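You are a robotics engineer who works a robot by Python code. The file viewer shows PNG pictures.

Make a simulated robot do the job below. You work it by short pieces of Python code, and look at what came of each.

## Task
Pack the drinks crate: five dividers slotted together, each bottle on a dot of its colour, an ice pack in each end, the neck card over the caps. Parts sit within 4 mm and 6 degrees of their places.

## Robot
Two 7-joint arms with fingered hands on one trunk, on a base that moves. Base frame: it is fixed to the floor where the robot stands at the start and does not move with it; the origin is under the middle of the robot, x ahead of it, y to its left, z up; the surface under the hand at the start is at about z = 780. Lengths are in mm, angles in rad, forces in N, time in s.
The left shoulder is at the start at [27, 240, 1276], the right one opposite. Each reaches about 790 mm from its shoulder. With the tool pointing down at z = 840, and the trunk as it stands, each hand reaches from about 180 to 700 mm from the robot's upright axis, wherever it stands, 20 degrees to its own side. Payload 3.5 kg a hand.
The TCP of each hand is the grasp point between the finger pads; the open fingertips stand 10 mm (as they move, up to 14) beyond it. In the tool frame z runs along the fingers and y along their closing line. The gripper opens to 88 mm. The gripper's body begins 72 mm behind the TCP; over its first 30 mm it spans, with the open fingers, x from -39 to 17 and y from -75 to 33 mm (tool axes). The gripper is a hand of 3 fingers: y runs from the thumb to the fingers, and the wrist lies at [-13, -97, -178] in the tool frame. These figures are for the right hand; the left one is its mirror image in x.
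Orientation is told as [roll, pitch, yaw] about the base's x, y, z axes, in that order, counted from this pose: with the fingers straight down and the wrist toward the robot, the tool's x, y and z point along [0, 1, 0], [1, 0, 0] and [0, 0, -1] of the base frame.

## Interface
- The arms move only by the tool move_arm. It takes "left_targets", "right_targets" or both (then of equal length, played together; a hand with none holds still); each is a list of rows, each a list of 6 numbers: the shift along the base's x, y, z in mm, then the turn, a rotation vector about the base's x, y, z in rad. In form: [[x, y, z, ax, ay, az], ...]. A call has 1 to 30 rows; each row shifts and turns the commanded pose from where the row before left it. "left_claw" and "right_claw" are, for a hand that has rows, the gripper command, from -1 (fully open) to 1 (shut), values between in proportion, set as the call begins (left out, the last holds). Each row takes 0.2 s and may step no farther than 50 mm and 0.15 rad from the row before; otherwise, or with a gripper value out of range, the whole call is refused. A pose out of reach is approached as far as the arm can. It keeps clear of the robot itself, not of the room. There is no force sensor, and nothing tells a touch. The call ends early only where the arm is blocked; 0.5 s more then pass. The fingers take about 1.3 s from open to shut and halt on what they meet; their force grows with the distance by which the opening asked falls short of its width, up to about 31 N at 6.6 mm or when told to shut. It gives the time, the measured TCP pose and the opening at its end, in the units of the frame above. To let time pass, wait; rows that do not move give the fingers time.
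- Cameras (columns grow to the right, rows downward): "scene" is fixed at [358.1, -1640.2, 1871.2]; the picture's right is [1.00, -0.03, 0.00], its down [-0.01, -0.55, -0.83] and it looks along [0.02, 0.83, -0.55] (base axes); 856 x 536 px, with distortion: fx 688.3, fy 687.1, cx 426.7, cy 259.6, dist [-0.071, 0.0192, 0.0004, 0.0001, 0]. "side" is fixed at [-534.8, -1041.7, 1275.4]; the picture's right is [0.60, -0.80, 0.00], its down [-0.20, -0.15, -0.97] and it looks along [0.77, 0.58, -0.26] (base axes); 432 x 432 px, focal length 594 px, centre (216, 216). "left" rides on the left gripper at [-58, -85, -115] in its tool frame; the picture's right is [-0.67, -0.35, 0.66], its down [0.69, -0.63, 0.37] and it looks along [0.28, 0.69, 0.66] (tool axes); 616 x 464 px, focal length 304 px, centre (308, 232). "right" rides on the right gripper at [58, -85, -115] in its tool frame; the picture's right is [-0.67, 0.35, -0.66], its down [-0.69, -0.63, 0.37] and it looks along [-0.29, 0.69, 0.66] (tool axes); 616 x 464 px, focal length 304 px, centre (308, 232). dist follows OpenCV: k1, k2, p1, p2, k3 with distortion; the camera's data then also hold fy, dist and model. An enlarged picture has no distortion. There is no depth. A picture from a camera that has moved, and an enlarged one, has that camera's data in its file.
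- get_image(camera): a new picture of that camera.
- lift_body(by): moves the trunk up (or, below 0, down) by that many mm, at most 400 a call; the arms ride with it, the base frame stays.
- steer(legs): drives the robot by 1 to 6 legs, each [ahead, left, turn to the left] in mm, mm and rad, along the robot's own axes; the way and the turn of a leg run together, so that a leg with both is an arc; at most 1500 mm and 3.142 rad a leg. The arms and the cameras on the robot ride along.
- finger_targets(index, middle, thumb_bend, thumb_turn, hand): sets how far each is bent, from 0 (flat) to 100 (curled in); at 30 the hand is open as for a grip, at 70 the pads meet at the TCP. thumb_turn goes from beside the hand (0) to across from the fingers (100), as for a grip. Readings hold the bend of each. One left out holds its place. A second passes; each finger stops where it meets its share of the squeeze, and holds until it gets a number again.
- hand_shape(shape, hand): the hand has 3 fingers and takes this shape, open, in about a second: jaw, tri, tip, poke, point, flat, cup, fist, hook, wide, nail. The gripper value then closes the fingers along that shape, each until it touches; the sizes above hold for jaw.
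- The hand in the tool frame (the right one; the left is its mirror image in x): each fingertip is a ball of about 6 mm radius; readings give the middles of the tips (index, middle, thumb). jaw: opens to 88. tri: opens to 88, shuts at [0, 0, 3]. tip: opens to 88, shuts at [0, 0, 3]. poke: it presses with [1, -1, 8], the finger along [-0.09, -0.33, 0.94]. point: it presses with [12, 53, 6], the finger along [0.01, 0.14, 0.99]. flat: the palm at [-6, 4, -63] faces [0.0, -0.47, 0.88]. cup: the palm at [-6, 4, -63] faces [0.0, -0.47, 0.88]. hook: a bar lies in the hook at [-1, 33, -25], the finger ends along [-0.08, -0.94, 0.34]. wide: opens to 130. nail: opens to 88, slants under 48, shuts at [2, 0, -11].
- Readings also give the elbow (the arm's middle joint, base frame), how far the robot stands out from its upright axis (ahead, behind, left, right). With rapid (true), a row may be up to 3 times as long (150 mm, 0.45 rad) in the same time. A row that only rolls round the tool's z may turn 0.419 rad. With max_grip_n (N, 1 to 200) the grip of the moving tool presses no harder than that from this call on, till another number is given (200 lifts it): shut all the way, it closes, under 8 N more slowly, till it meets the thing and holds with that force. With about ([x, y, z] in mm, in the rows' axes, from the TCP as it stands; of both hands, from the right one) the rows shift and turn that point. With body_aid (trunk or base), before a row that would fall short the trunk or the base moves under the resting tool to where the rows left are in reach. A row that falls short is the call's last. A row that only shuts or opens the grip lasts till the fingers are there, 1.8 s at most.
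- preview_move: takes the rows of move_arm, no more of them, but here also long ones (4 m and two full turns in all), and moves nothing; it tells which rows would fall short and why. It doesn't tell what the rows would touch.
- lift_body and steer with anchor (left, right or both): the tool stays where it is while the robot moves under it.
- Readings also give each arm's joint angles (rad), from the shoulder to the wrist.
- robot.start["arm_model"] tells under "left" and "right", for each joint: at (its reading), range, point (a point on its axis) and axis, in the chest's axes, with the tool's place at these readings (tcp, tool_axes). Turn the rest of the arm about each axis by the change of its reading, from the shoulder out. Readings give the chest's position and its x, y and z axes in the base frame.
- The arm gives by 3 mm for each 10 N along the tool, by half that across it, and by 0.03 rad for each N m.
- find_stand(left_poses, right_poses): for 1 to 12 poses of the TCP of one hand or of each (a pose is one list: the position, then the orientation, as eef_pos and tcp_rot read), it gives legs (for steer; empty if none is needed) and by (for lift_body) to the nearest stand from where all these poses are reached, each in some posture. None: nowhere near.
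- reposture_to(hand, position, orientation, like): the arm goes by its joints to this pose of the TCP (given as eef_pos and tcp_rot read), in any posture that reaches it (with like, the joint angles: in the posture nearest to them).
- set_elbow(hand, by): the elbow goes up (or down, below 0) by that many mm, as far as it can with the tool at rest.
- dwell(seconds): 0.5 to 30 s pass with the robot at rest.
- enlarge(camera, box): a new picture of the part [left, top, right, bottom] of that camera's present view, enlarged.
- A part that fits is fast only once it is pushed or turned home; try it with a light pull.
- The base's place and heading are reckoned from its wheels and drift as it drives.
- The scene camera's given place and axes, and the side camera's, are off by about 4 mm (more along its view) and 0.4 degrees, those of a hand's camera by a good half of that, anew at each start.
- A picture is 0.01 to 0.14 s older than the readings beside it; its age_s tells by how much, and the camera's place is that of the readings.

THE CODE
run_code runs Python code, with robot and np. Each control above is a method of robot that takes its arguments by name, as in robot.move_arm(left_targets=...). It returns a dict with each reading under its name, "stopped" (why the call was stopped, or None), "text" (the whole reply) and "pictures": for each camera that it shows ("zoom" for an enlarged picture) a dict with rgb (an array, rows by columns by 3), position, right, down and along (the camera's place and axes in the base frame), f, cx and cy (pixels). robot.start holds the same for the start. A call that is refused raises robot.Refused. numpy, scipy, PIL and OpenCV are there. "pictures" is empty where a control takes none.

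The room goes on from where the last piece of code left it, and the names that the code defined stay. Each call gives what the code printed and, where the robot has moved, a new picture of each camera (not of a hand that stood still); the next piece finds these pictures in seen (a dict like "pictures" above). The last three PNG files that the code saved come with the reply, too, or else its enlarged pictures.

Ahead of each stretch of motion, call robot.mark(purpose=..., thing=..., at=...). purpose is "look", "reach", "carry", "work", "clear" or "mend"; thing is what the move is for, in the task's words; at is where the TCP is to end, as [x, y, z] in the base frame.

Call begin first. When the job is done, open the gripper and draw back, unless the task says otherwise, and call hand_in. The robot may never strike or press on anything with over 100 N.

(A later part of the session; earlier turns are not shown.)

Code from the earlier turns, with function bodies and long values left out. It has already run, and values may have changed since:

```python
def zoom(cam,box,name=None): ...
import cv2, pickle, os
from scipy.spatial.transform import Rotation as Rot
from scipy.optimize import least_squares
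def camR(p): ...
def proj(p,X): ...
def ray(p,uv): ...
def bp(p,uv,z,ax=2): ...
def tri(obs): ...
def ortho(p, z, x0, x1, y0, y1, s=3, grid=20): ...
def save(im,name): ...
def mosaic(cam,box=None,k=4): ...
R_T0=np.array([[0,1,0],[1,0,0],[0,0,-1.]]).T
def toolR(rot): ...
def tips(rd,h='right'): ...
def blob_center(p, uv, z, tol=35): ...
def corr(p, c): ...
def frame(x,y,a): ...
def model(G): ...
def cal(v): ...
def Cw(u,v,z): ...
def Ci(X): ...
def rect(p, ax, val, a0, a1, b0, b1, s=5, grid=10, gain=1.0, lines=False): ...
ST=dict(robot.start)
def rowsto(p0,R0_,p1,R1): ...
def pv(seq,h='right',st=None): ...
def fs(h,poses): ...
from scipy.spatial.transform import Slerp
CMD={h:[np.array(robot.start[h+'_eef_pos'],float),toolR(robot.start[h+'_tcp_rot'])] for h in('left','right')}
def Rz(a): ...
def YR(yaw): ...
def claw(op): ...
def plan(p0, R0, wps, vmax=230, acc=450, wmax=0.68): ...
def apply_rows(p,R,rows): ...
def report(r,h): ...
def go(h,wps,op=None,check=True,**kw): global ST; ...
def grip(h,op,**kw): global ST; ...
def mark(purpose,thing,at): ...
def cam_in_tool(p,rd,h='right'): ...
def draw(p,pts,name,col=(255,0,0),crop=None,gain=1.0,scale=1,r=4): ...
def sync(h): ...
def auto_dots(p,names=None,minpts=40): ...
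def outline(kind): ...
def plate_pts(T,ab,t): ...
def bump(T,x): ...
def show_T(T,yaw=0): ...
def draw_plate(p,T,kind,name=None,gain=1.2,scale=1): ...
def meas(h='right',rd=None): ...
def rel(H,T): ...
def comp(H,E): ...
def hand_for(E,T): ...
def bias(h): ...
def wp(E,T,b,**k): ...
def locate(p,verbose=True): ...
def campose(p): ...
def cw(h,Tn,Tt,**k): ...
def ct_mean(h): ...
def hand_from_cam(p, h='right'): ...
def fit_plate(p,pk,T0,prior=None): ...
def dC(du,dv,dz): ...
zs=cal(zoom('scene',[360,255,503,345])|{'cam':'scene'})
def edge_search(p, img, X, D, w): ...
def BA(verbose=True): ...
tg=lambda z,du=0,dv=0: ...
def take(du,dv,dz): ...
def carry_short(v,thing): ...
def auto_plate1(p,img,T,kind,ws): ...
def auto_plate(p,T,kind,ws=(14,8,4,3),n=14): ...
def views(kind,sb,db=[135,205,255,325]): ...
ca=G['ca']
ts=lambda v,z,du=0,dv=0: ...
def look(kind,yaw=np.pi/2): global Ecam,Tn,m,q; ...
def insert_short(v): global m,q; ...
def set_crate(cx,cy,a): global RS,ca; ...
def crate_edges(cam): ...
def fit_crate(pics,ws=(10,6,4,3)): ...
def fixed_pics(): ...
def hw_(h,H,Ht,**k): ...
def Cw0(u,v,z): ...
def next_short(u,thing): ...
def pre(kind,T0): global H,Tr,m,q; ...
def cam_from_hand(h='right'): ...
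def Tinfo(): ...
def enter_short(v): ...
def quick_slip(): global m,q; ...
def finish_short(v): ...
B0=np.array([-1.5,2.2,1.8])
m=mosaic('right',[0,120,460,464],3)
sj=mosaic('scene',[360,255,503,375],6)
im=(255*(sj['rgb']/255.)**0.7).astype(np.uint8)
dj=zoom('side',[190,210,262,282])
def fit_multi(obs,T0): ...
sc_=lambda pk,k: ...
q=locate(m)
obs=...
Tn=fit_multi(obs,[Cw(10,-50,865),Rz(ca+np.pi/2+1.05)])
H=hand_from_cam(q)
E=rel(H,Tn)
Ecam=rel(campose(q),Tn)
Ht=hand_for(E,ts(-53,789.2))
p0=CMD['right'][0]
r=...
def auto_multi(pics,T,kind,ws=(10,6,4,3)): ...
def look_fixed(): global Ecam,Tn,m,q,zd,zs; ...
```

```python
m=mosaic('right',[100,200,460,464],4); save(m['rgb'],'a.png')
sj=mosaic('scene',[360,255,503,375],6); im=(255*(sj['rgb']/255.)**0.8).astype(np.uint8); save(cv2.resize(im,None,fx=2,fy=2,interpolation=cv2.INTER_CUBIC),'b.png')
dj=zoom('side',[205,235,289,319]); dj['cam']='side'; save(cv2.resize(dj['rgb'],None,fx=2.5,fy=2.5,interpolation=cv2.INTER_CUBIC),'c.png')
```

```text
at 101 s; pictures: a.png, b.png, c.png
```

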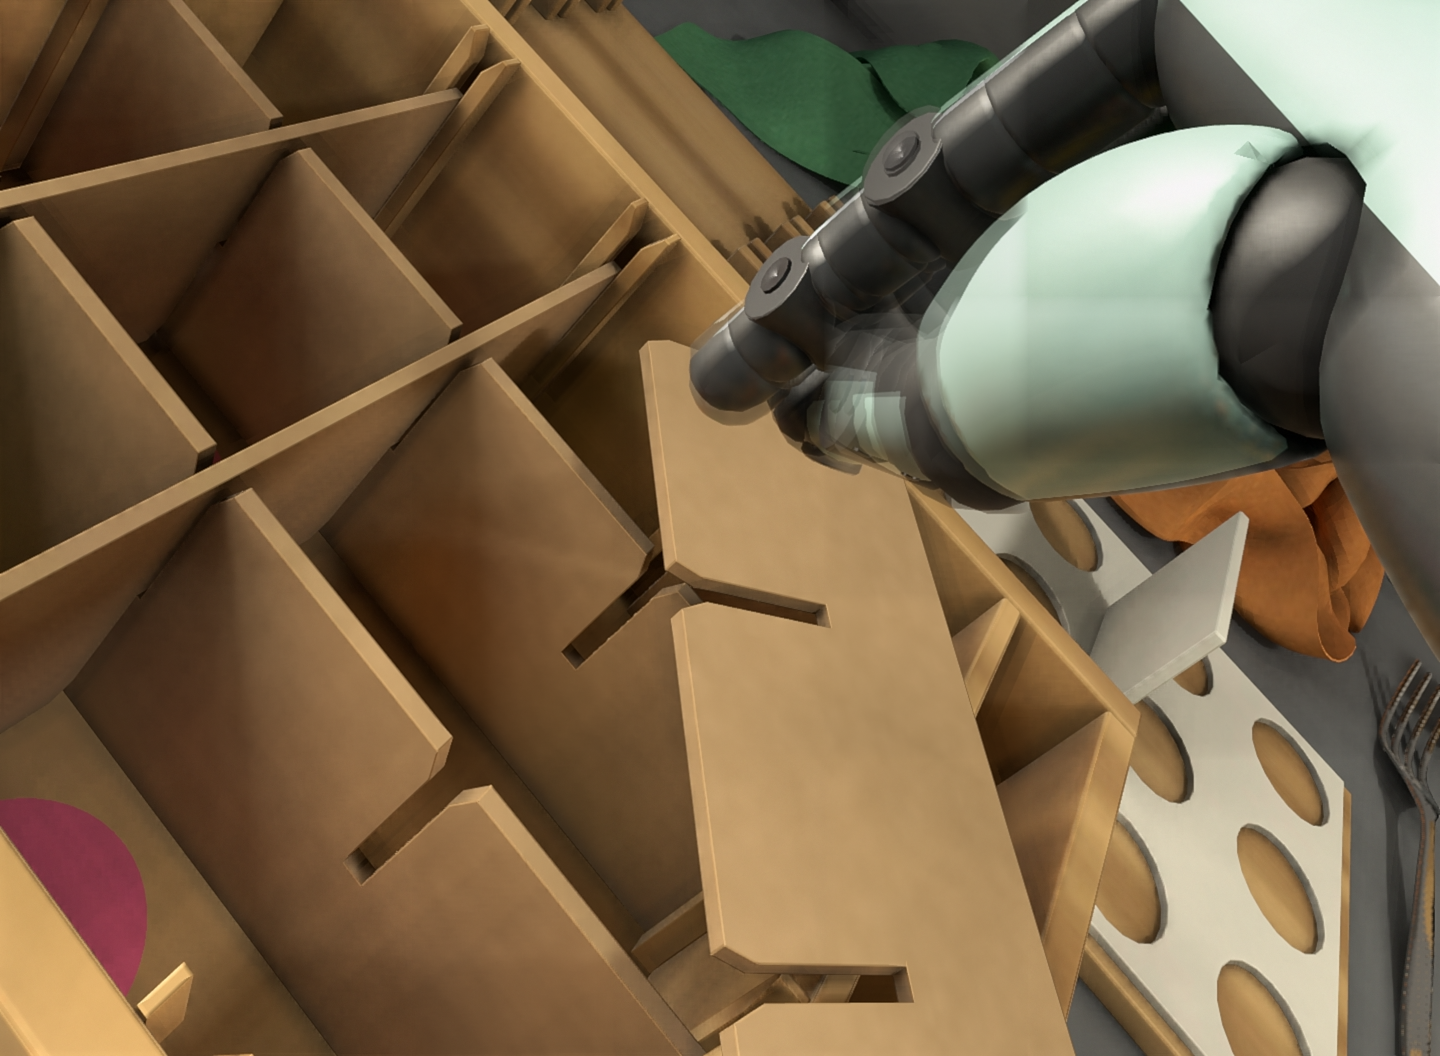

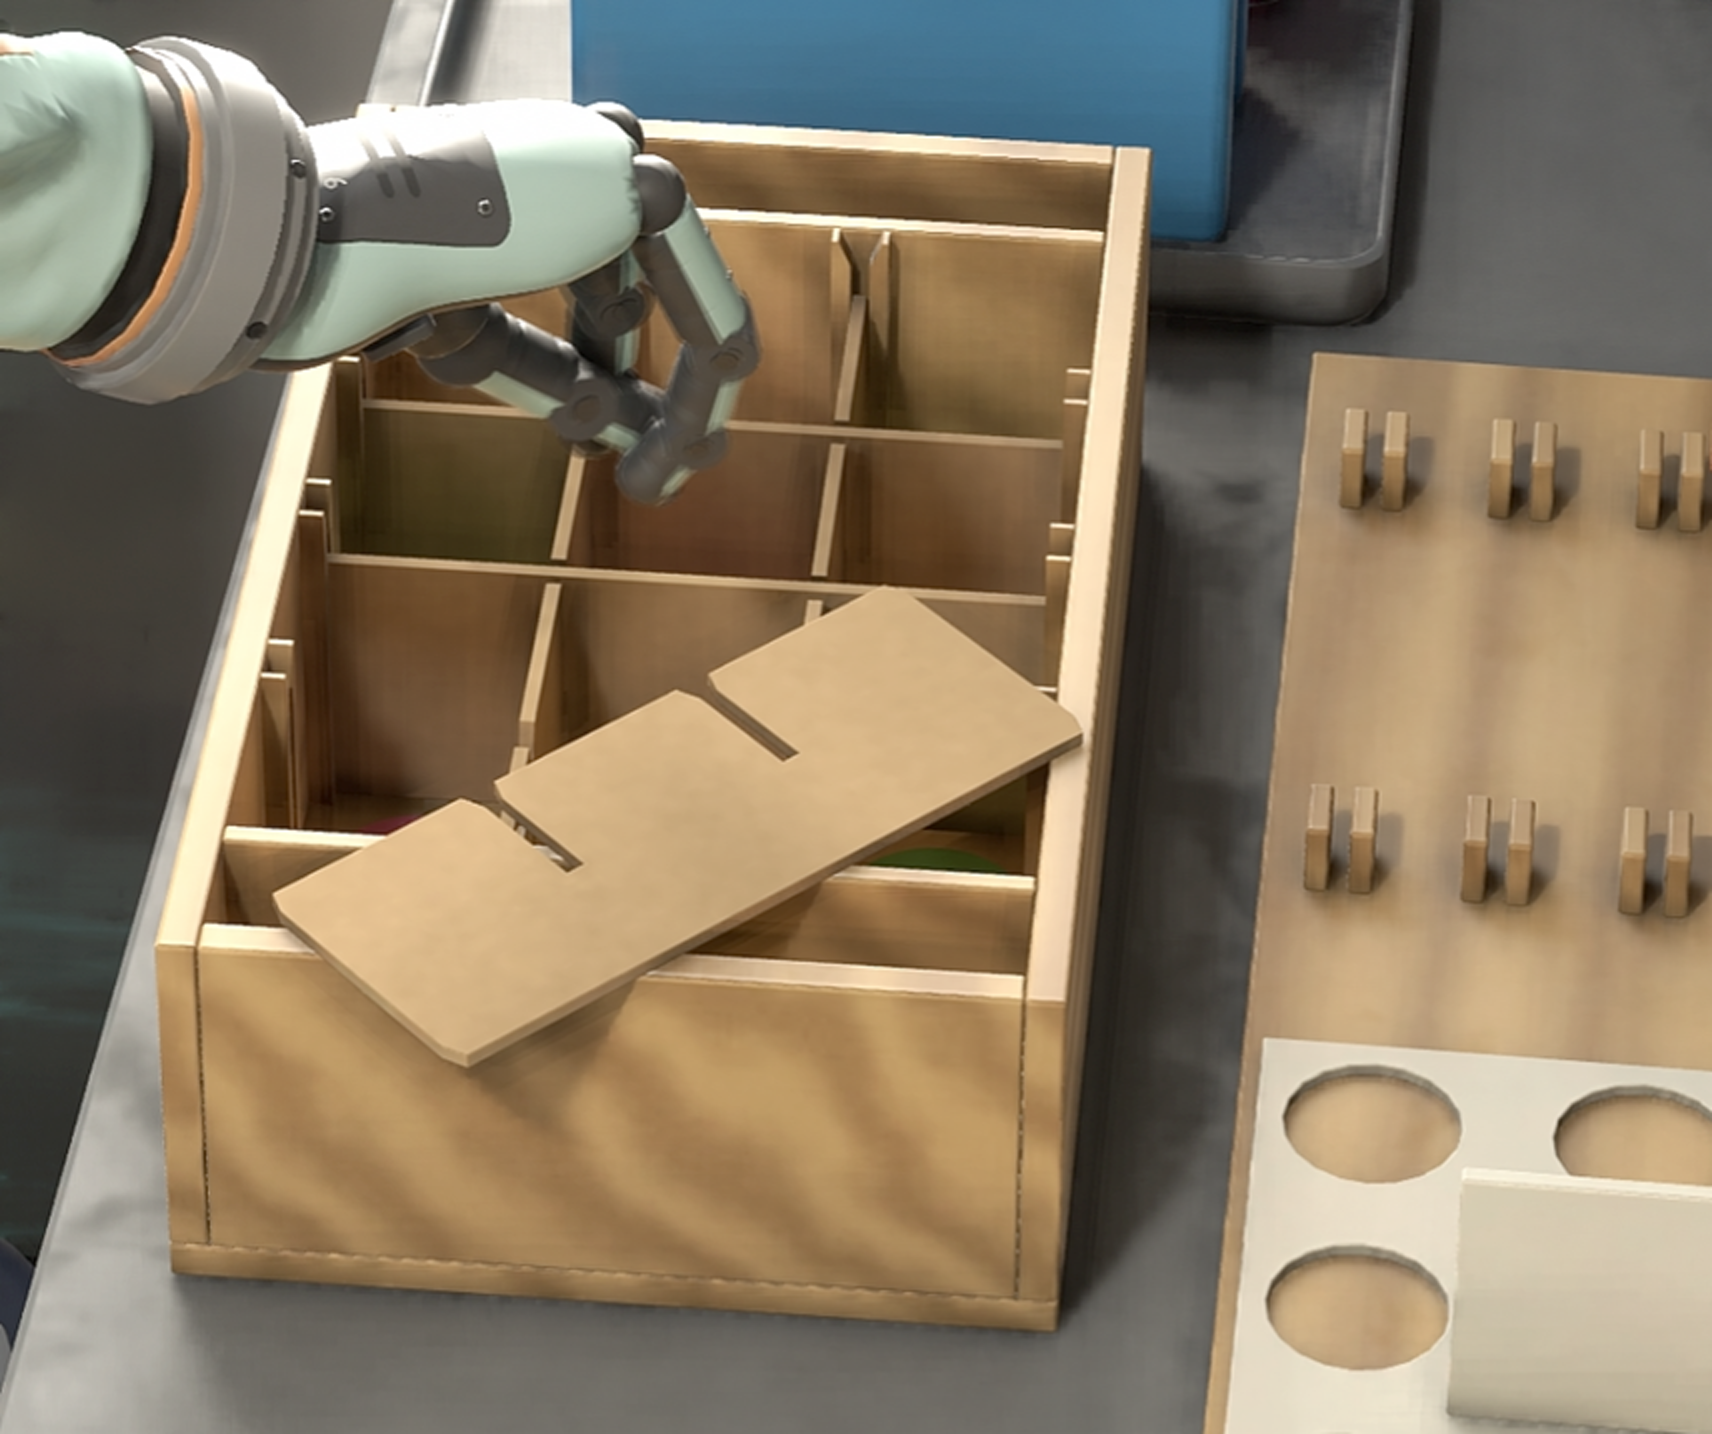

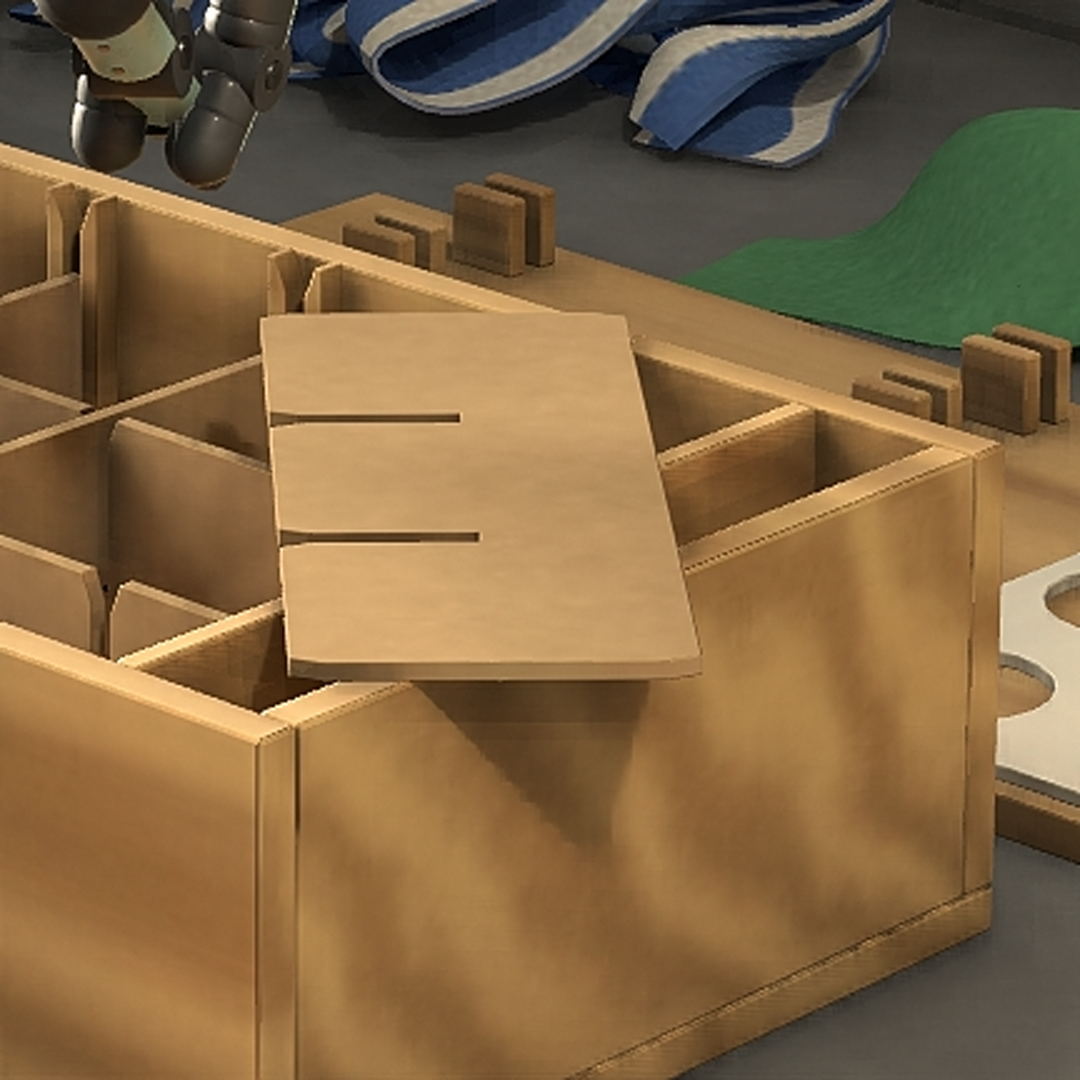

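```python
T0=[Cw(-10,-75,865.2),Rz(ca)@np.array([[0,0,-1],[-.707,-.707,0],[.707,-.707,0]]).T]
print(np.linalg.det(T0[1]))
obs=[(cal(sj),sc_([((75.5,60,-1.5),(466,1056)),((75.5,0,-1.5),(274,893)),((-75.5,0,-1.5),(886,587)),((-75.5,60,-1.5),(1081,735)),((28.6,30,-1.5),(569,871)),((24.4,30,-1.5),(582,864)),((-24.4,30,-1.5),(787,759)),((-28.6,30,-1.5),(798,752))],2)),
 (cal(dj),sc_([((75.5,60,-1.5),(701,655)),((75.5,0,-1.5),(287,658)),((-75.5,0,-1.5),(261,318)),((-75.5,60,-1.5),(626,317)),((-28.6,30,-1.5),(460,413)),((28.6,30,-1.5),(479,542))],2.5))]
U,_,Vt=np.linalg.svd(T0[1]); T0[1]=U@Vt
Tf=fit_multi(obs,T0); print(Ci(plate_pts(Tf,[(77.5,60),(77.5,0),(-77.5,0),(-77.5,60),(0,30),(60,44)],0))); print(Rz(-ca)@Tf[1])
AM=robot.start['arm_model']
def fk(h,qj,rd=None,pts=False):
    rd=rd or ST; a=AM[h]; Rm=np.eye(3); t=np.zeros(3); J=[]
    for i in range(7):
        ax=np.array(a['axis'][i]); pt=np.array(a['point'][i]); J.append(Rm@pt+t)
        Ri=Rot.from_rotvec(ax/np.linalg.norm(ax)*(qj[i]-a['at'][i])).as_matrix(); t=Rm@(pt-Ri@pt)+t; Rm=Rm@Ri
    Cc=np.array(rd['chest axes']).T; cp=np.array(rd['chest position'])
    out=[Cc@(Rm@np.array(a['tcp'])+t)+cp,Cc@Rm@np.array(a['tool_axes']).T]
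    return out+[np.array(J)@Cc.T+cp] if pts else out
print(fk('right',ST['right_joint angles'])[0],ST['right_eef_pos'],ST['right_joint angles'])
def side_R(az,tilt):
    # tool z level toward crate azimuth az (from +u), dipped by tilt; thumb on top
    z=np.array([np.cos(az)*np.cos(tilt),np.sin(az)*np.cos(tilt),-np.sin(tilt)]); y=np.array([-np.cos(az)*np.sin(tilt),-np.sin(az)*np.sin(tilt),-np.cos(tilt)])
    return Rz(ca)@np.array([np.cross(y,z),y,z]).T
def pvw(h,wps,**k):
    rows=[]; p,R=CMD[h]
    for w in wps:
        R1=w.get('R',R); rows+=[[float(x) for x in rowsto(p,R,w['p'],R1)[0]]]; p=np.array(w['p']); R=R1
    print(robot.preview_move(**{h+'_targets':rows})['text'].split('\n')[0])
for az in (90,80,70):
    Rg=side_R(np.radians(az),np.radians(10)); g=plate_pts(Tf,[(60,44)],0)[0]
    print(az,np.degrees(Rot.from_matrix(Rg@CMD['right'][1].T).magnitude()))
    pvw('right',[dict(p=g-45*Rg[:,2]+[0,0,70],R=Rg),dict(p=g-40*Rg[:,2]),dict(p=g),dict(p=g+[0,0,80])])
```

```text
-0.9996979999999998
res mm [ 0.1 -0.2 -0.2 -0.2 -0.1 -0.5  0.6 -0.6 -0.5  0.   0.3 -0.3 -0.9  0.3  0.2 -0.   0.2  0.2  0.2  0.   0.2  0.2  0.3  0.1 -0.1  0.3 -0.1  0.1]
[[ -24.98 -171.28  865.62]
 [ -67.1  -128.56  865.56]
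 [  43.27  -19.73  865.48]
 [  85.39  -62.46  865.53]
 [   9.15  -95.51  865.55]
 [ -23.75 -147.6   865.59]]
[[ 0.   -0.71  0.7 ]
 [-0.   -0.7  -0.71]
 [-1.    0.    0.  ]]
[ 369.46 -358.34  918.17] [371.6, -358.5, 916.2] [-0.271, 0.417, 0.316, 1.976, 1.405, -1.082, -0.232]
90 133.1671155342971
every row is in reach
80 138.67358108812257
every row is in reach
70 144.40528571951597
every row is in reach
at 104 s; pictures: scene, side
```

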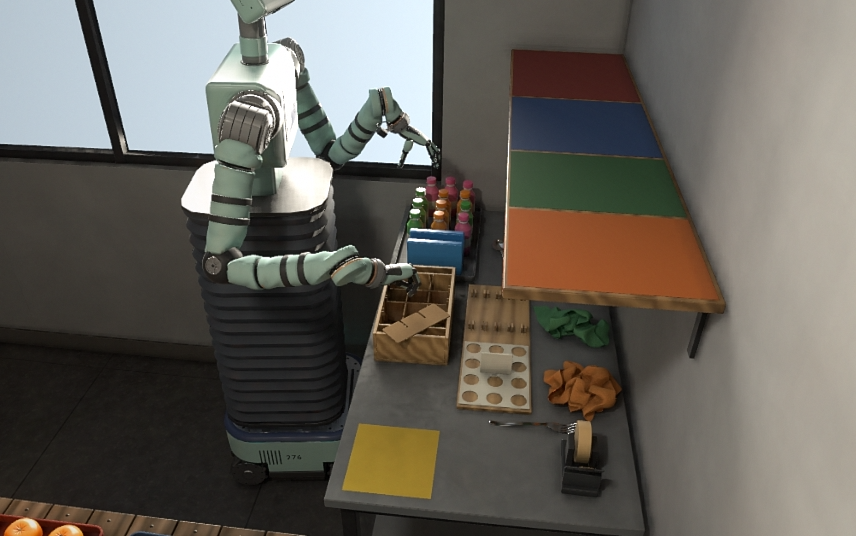

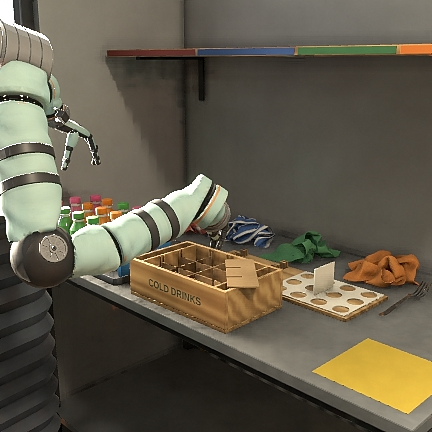

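```python
Tf=[Tf[0],Tf[1]*np.array([1,-1,1])]; print(np.linalg.det(Tf[1]))
Rg=side_R(np.radians(90),np.radians(10)); g=Cw(-23,-152.5,865.8)
p0=CMD['right'][0]
wps=[dict(p=Cw(-15,-130,965),R=Slerp([0,1],Rot.from_matrix([CMD['right'][1],Rg]))(0.5).as_matrix(),r=45),dict(p=Cw(-23,-190,930),R=Rg,r=25),dict(p=Cw(-23,-190,867)-B0,v=70)]
def sweep(h,wps,pts,**k):
    rows=plan(*CMD[h],wps,**k); H=CMD[h]; print(len(rows),'rows')
    for i,w in enumerate(rows):
        H=apply_rows(*H,[w])
        if i%2==0: print(i,np.round(Ci(H[0]+np.array(pts)@H[1].T)).astype(int).tolist())
sweep('right',wps,[[0,0,0],[58,-85,-115],[-13,-97,-178],[0,45,-25],[0,30,-75]],wmax=0.72)
```

```text
1.0000000000000002
22 rows
0 [[-9, -48, 917], [-136, -54, 1004], [-137, -140, 1045], [25, -42, 955], [-2, -61, 996]]
2 [[-10, -64, 926], [-122, -64, 1033], [-127, -154, 1066], [30, -66, 959], [8, -86, 1002]]
4 [[-12, -85, 939], [-98, -84, 1066], [-112, -175, 1091], [33, -97, 962], [17, -119, 1006]]
6 [[-13, -105, 949], [-72, -109, 1092], [-95, -200, 1109], [33, -126, 961], [22, -152, 1005]]
8 [[-15, -124, 955], [-44, -139, 1105], [-77, -227, 1118], [28, -152, 954], [23, -182, 996]]
10 [[-17, -141, 954], [-17, -172, 1106], [-62, -256, 1116], [20, -175, 941], [19, -209, 981]]
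12 [[-19, -157, 949], [6, -207, 1093], [-49, -285, 1104], [9, -193, 925], [10, -232, 961]]
14 [[-21, -172, 940], [23, -243, 1070], [-40, -313, 1085], [-5, -208, 908], [-3, -251, 938]]
16 [[-22, -184, 928], [33, -274, 1041], [-36, -337, 1061], [-17, -218, 890], [-16, -264, 916]]
18 [[-22, -191, 903], [36, -289, 1006], [-35, -349, 1029], [-22, -223, 863], [-22, -270, 886]]
20 [[-22, -192, 875], [36, -290, 979], [-35, -350, 1001], [-22, -224, 835], [-22, -271, 858]]
at 104 s; pictures: none, as the robot has not moved
```

```python
mark('mend','third short divider',g)
r=go('right',wps,op=20,wmax=0.72); print(r['right_joint angles'],r['right_elbow'],r['right_fingertips'])
m=mosaic('right',[0,60,460,464],3); q=cal(m); Tq=auto_plate(q,Tf,'short',ws=(14,8,4,3),n=8); H=hand_from_cam(q)
print('plate',Ci(plate_pts(Tq,[(-77.5,60),(-60,44),(0,30)],0)),'hand',Ci(H[0])); draw_plate(q,Tq,'short','a.png')
zd=cal(zoom('side',[215,235,305,325])|{'cam':'side'}); draw(zd,tips(ST),'c.png',scale=2)
```

```text
right t 109.0 stopped None pos [ 340.7 -502.4  866.3] crate [ -21.53 -189.72  866.3 ] err [-0.01  2.3   1.1 ] rot err mrad [ 4.2   3.25 -3.51] open 7.1
[0.284, 0.955, -0.127, 0.628, 2.37, -1.983, 1.592] [113.8, -479.6, 1114.9] [[3.8, -2.8, -1.5], [-9.4, -4.1, -4.5], [-1.0, 9.1, -6.7]]
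edge fit inliers [248, 242, 244, 242, 244, 247, 248, 246] of 293
plate [[ -24.86 -169.69  865.48]
 [ -23.69 -146.    865.5 ]
 [   9.09  -93.84  865.48]] hand [ -22.5  -188.38  867.26]
at 115 s; pictures: scene, right, side, a.png, c.png
```

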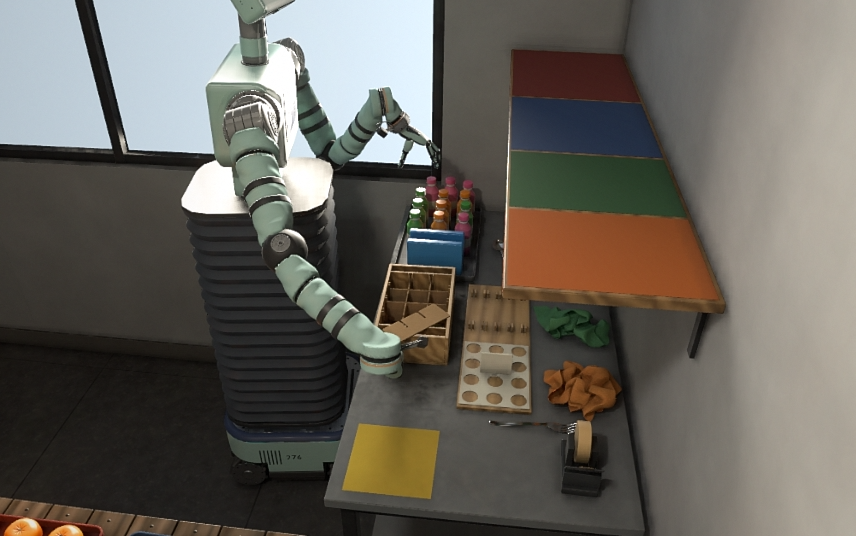

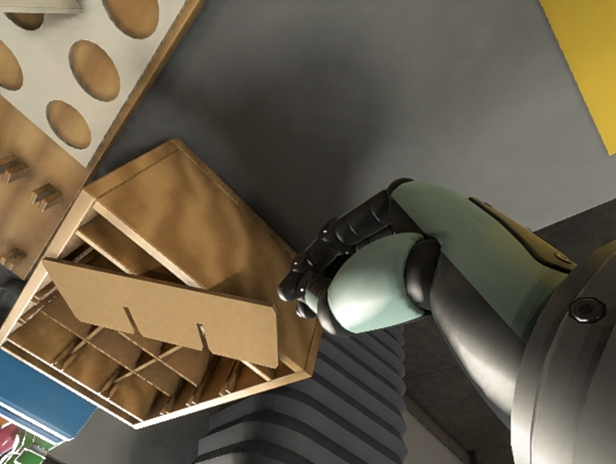

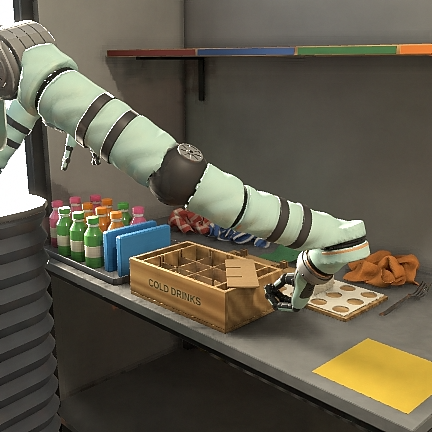

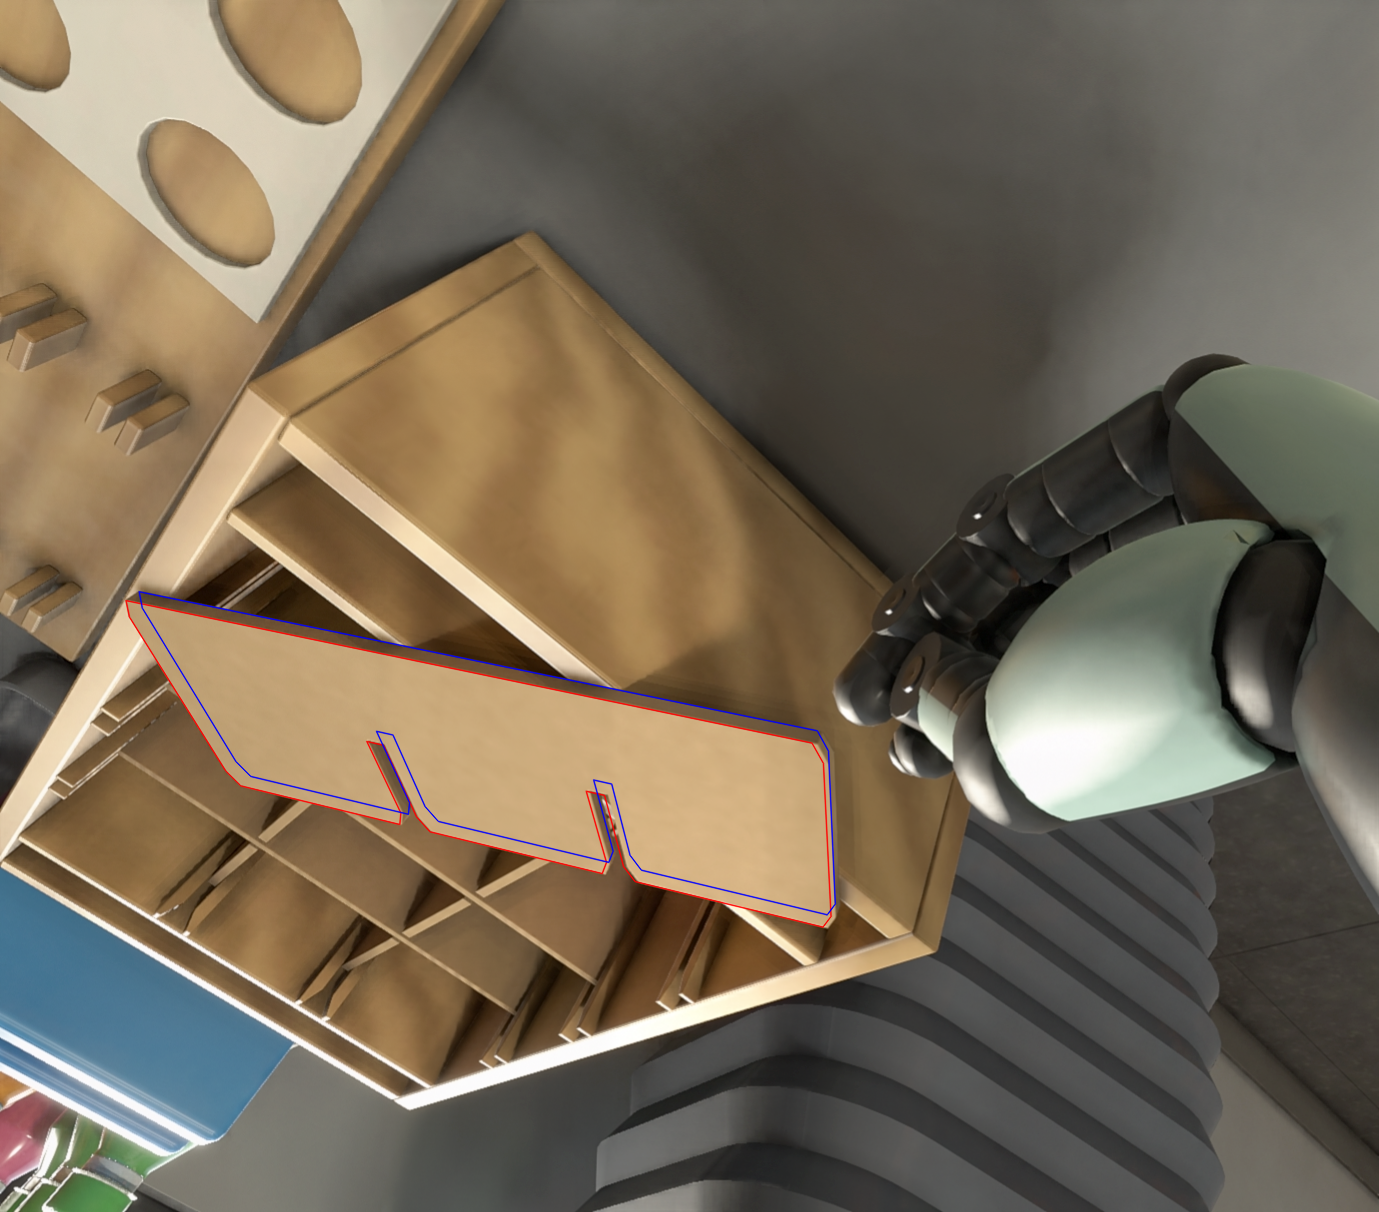

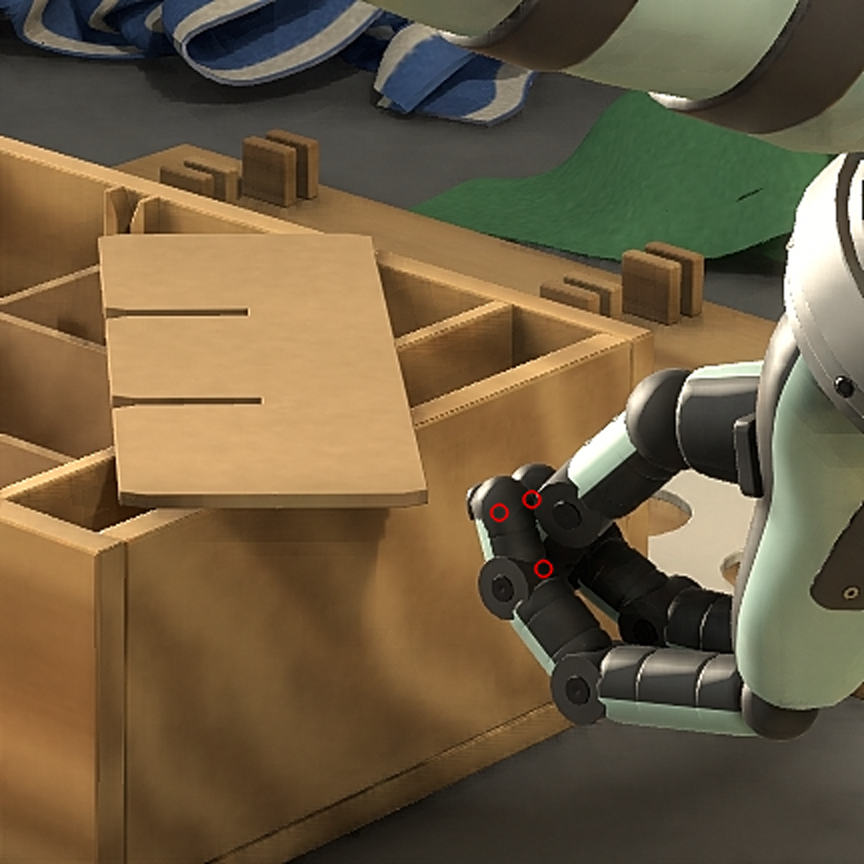

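```python
r=robot.finger_targets(index=52,middle=52,thumb_bend=52,thumb_turn=100,hand='right'); ST=r
print(r['time'],r['right_opening'],r['right_bend'],r['right_fingertips'],r['stopped'])
zd=cal(zoom('side',[215,235,305,325])|{'cam':'side'}); draw(zd,tips(ST),'c.png',scale=2)
```

```text
118.2 0.0 [76.0, 76.0, 80.0, 100.0] [[5.1, -4.4, -3.9], [-8.0, -4.2, -6.7], [-1.2, 5.0, -6.1]] None
at 118 s; pictures: scene, right, side, c.png
```

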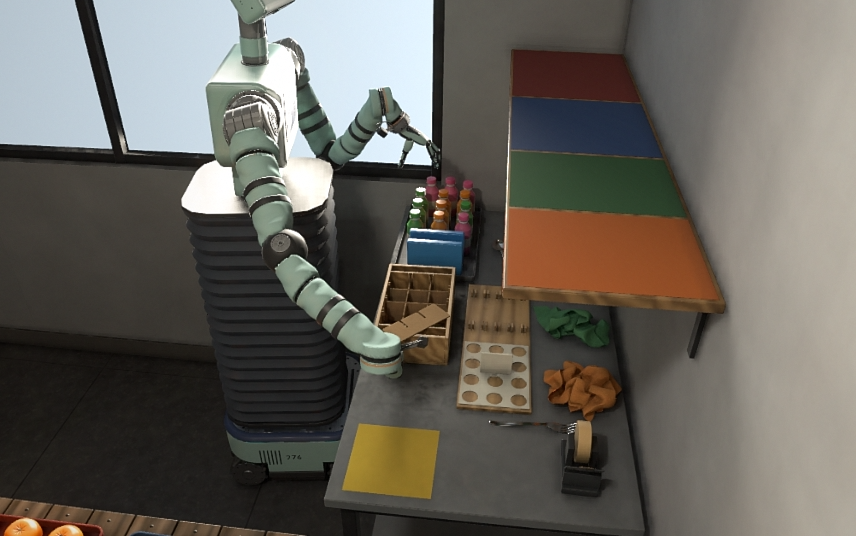

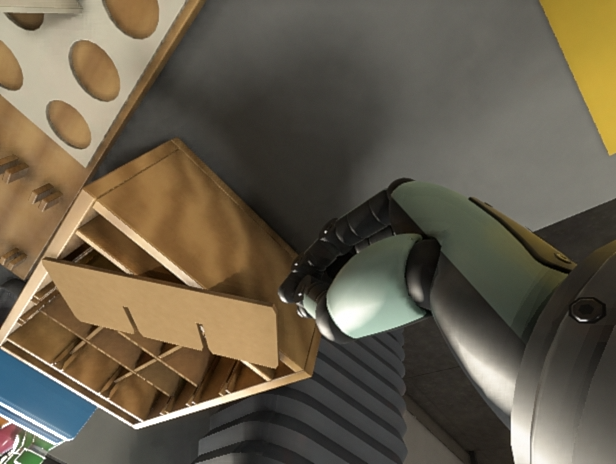

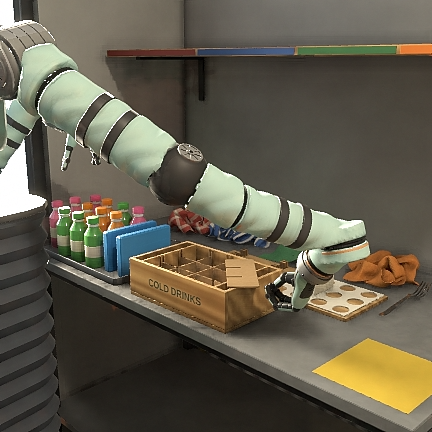

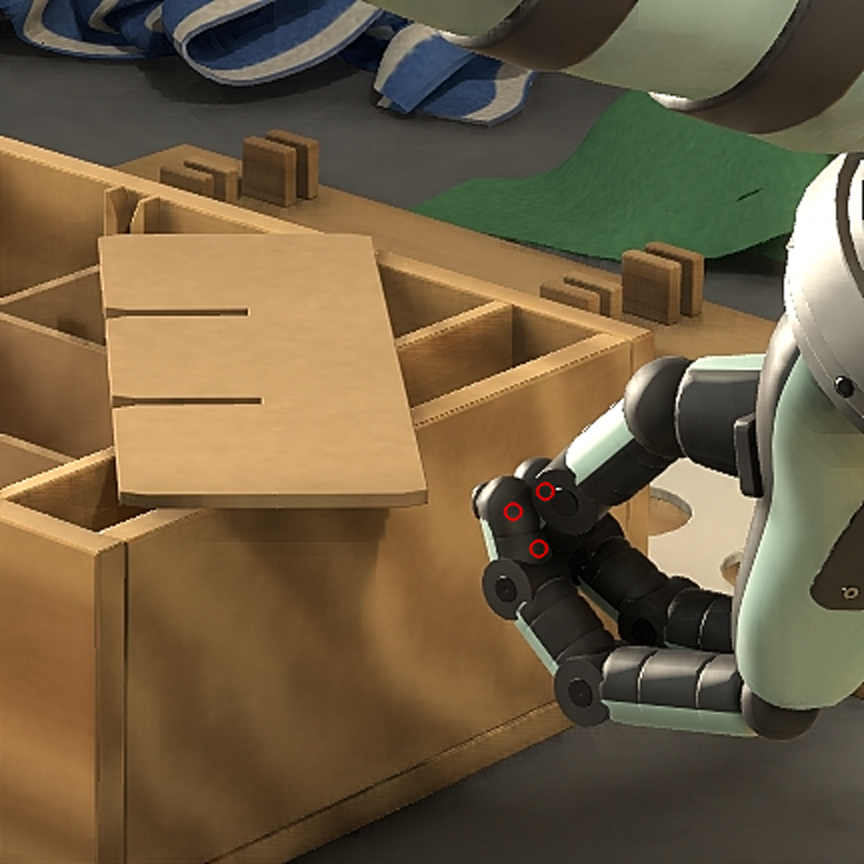

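```python
r=robot.finger_targets(index=50,middle=50,thumb_bend=95,hand='right'); ST=r
print(r['time'],r['right_opening'],r['right_bend'],r['right_fingertips'],r['stopped'])
if r['right_bend'][0]<62 and r['right_bend'][1]<62:
    r=robot.finger_targets(thumb_bend=52,hand='right'); ST=r
    print(r['time'],r['right_opening'],r['right_bend'],r['right_fingertips'],r['stopped'])
zd=cal(zoom('side',[215,235,305,325])|{'cam':'side'}); draw(zd,tips(ST),'c.png',scale=2)
```

```text
119.5 2.1 [64.0, 61.0, 89.0, 100.0] [[5.8, 14.6, 2.0], [-8.9, 16.8, 2.9], [0.3, 20.9, -13.1]] None
at 119 s; pictures: scene, side, c.png
```

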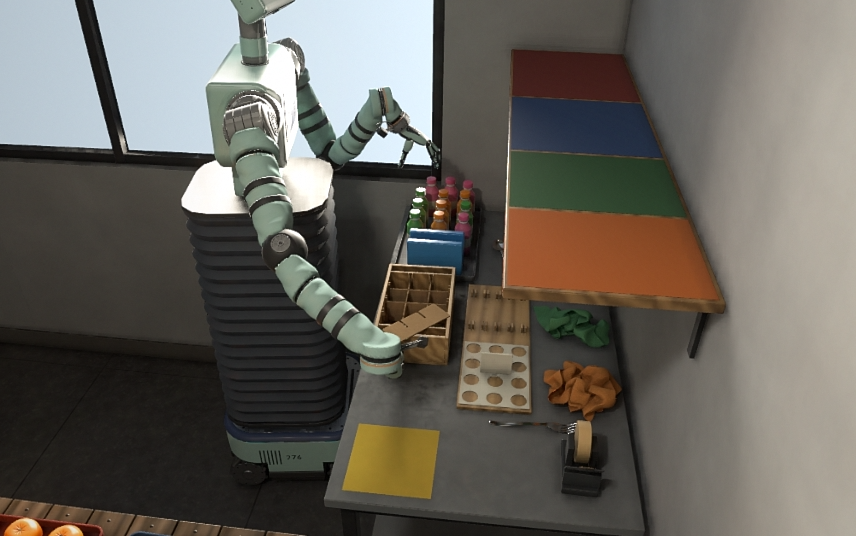

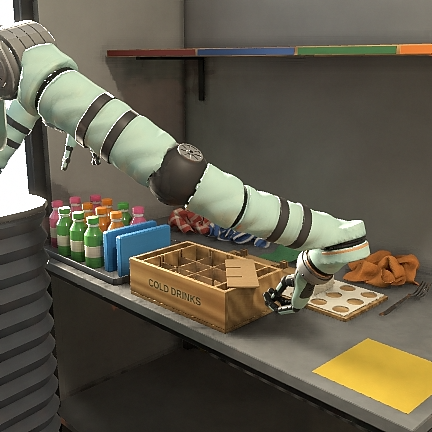

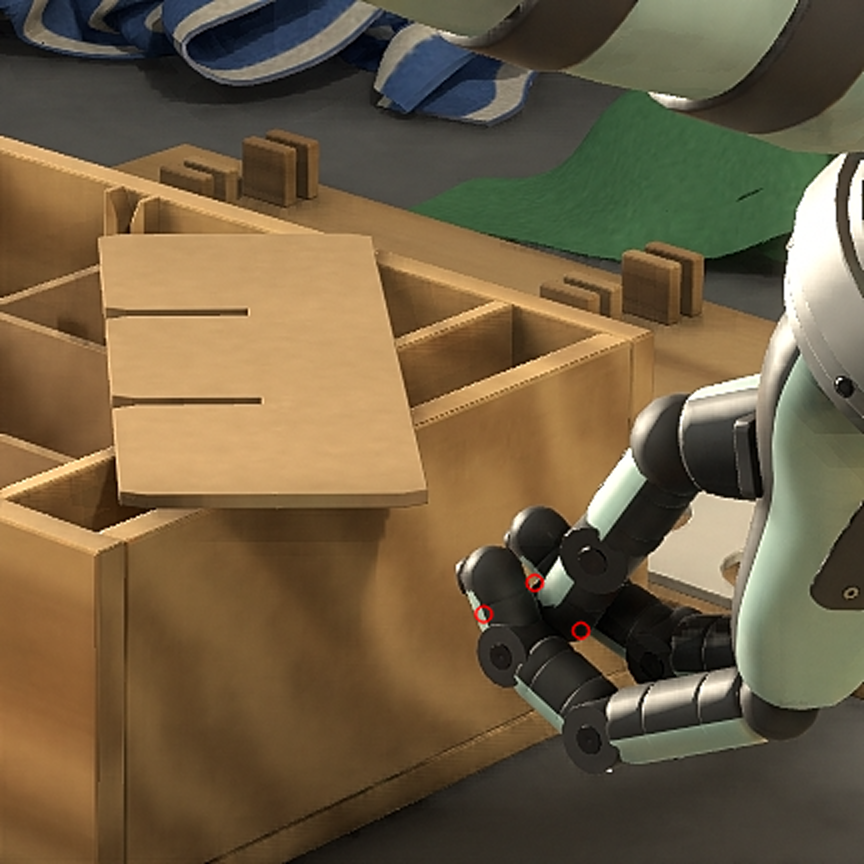

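```python
r=robot.finger_targets(index=48,middle=48,thumb_bend=56,hand='right'); ST=r
print(r['time'],r['right_opening'],r['right_bend'],r['right_fingertips'],r['stopped'])
zd=cal(zoom('side',[215,235,305,325])|{'cam':'side'}); draw(zd,tips(ST),'c.png',scale=2)
```

```text
120.4 37.0 [48.0, 48.0, 57.0, 100.0] [[6.0, 30.3, 2.5], [-8.5, 30.2, 2.3], [0.2, -22.1, 2.4]] None
at 120 s; pictures: scene, right, side, c.png
```

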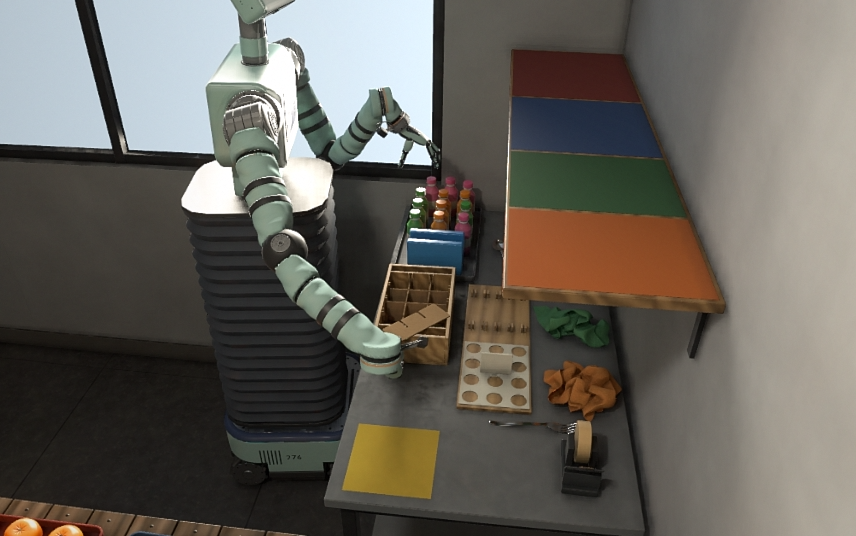

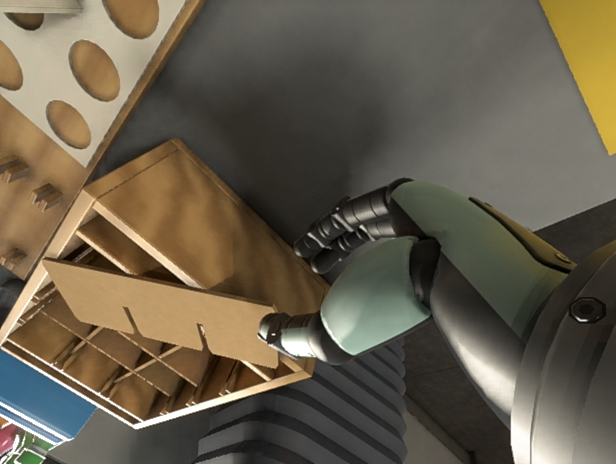

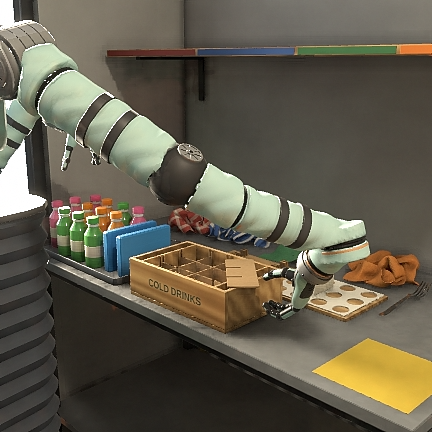

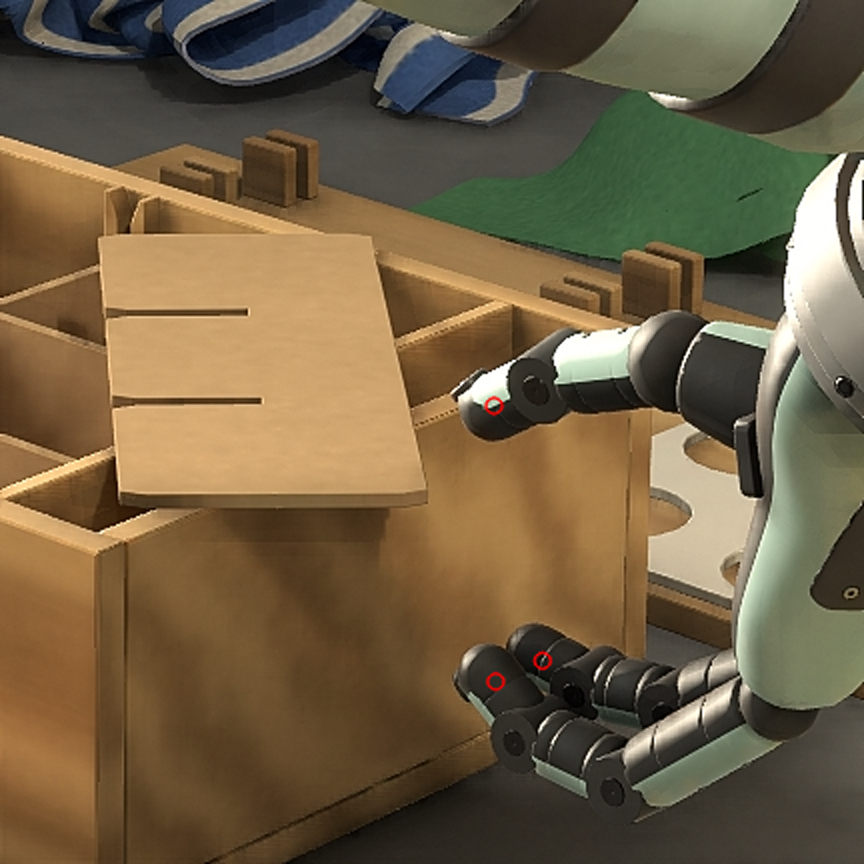

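```python
r=go('right',[dict(p=CMD['right'][0]+dC(-0.5,36.3,-1.3),v=45)],op=16,acc=150,max_grip_n=10); print(r['right_fingertips'])
m=mosaic('right',[0,60,460,464],3); q=cal(m); Tq=auto_plate(q,Tf,'short',ws=(14,8,4,3),n=8); H=hand_from_cam(q)
print('tips in plate axes',(H[0]+np.array(ST['right_fingertips'])@H[1].T-Tq[0])@Tq[1]); draw_plate(q,Tq,'short','a.png')
zd=cal(zoom('side',[215,235,305,325])|{'cam':'side'}); draw(zd,tips(ST),'c.png',scale=2)
```

```text
right t 122.1 stopped None pos [ 342.2 -463.9  867.1] crate [ -24.65 -151.32  867.1 ] err [-2.36  4.7   3.2 ] rot err mrad [ 1.21  3.51 -6.5 ] open 16.2
[[4.8, 14.4, 3.7], [-9.4, 13.8, 3.6], [0.3, -14.0, 0.9]]
edge fit inliers [252, 253, 253, 253, 253, 252, 252, 253] of 293
tips in plate axes [[ 13.25 -58.69  48.15]
 [ 12.55 -68.75  38.14]
 [-15.24 -60.26  43.6 ]]
at 122 s; pictures: scene, right, side, a.png, c.png
```

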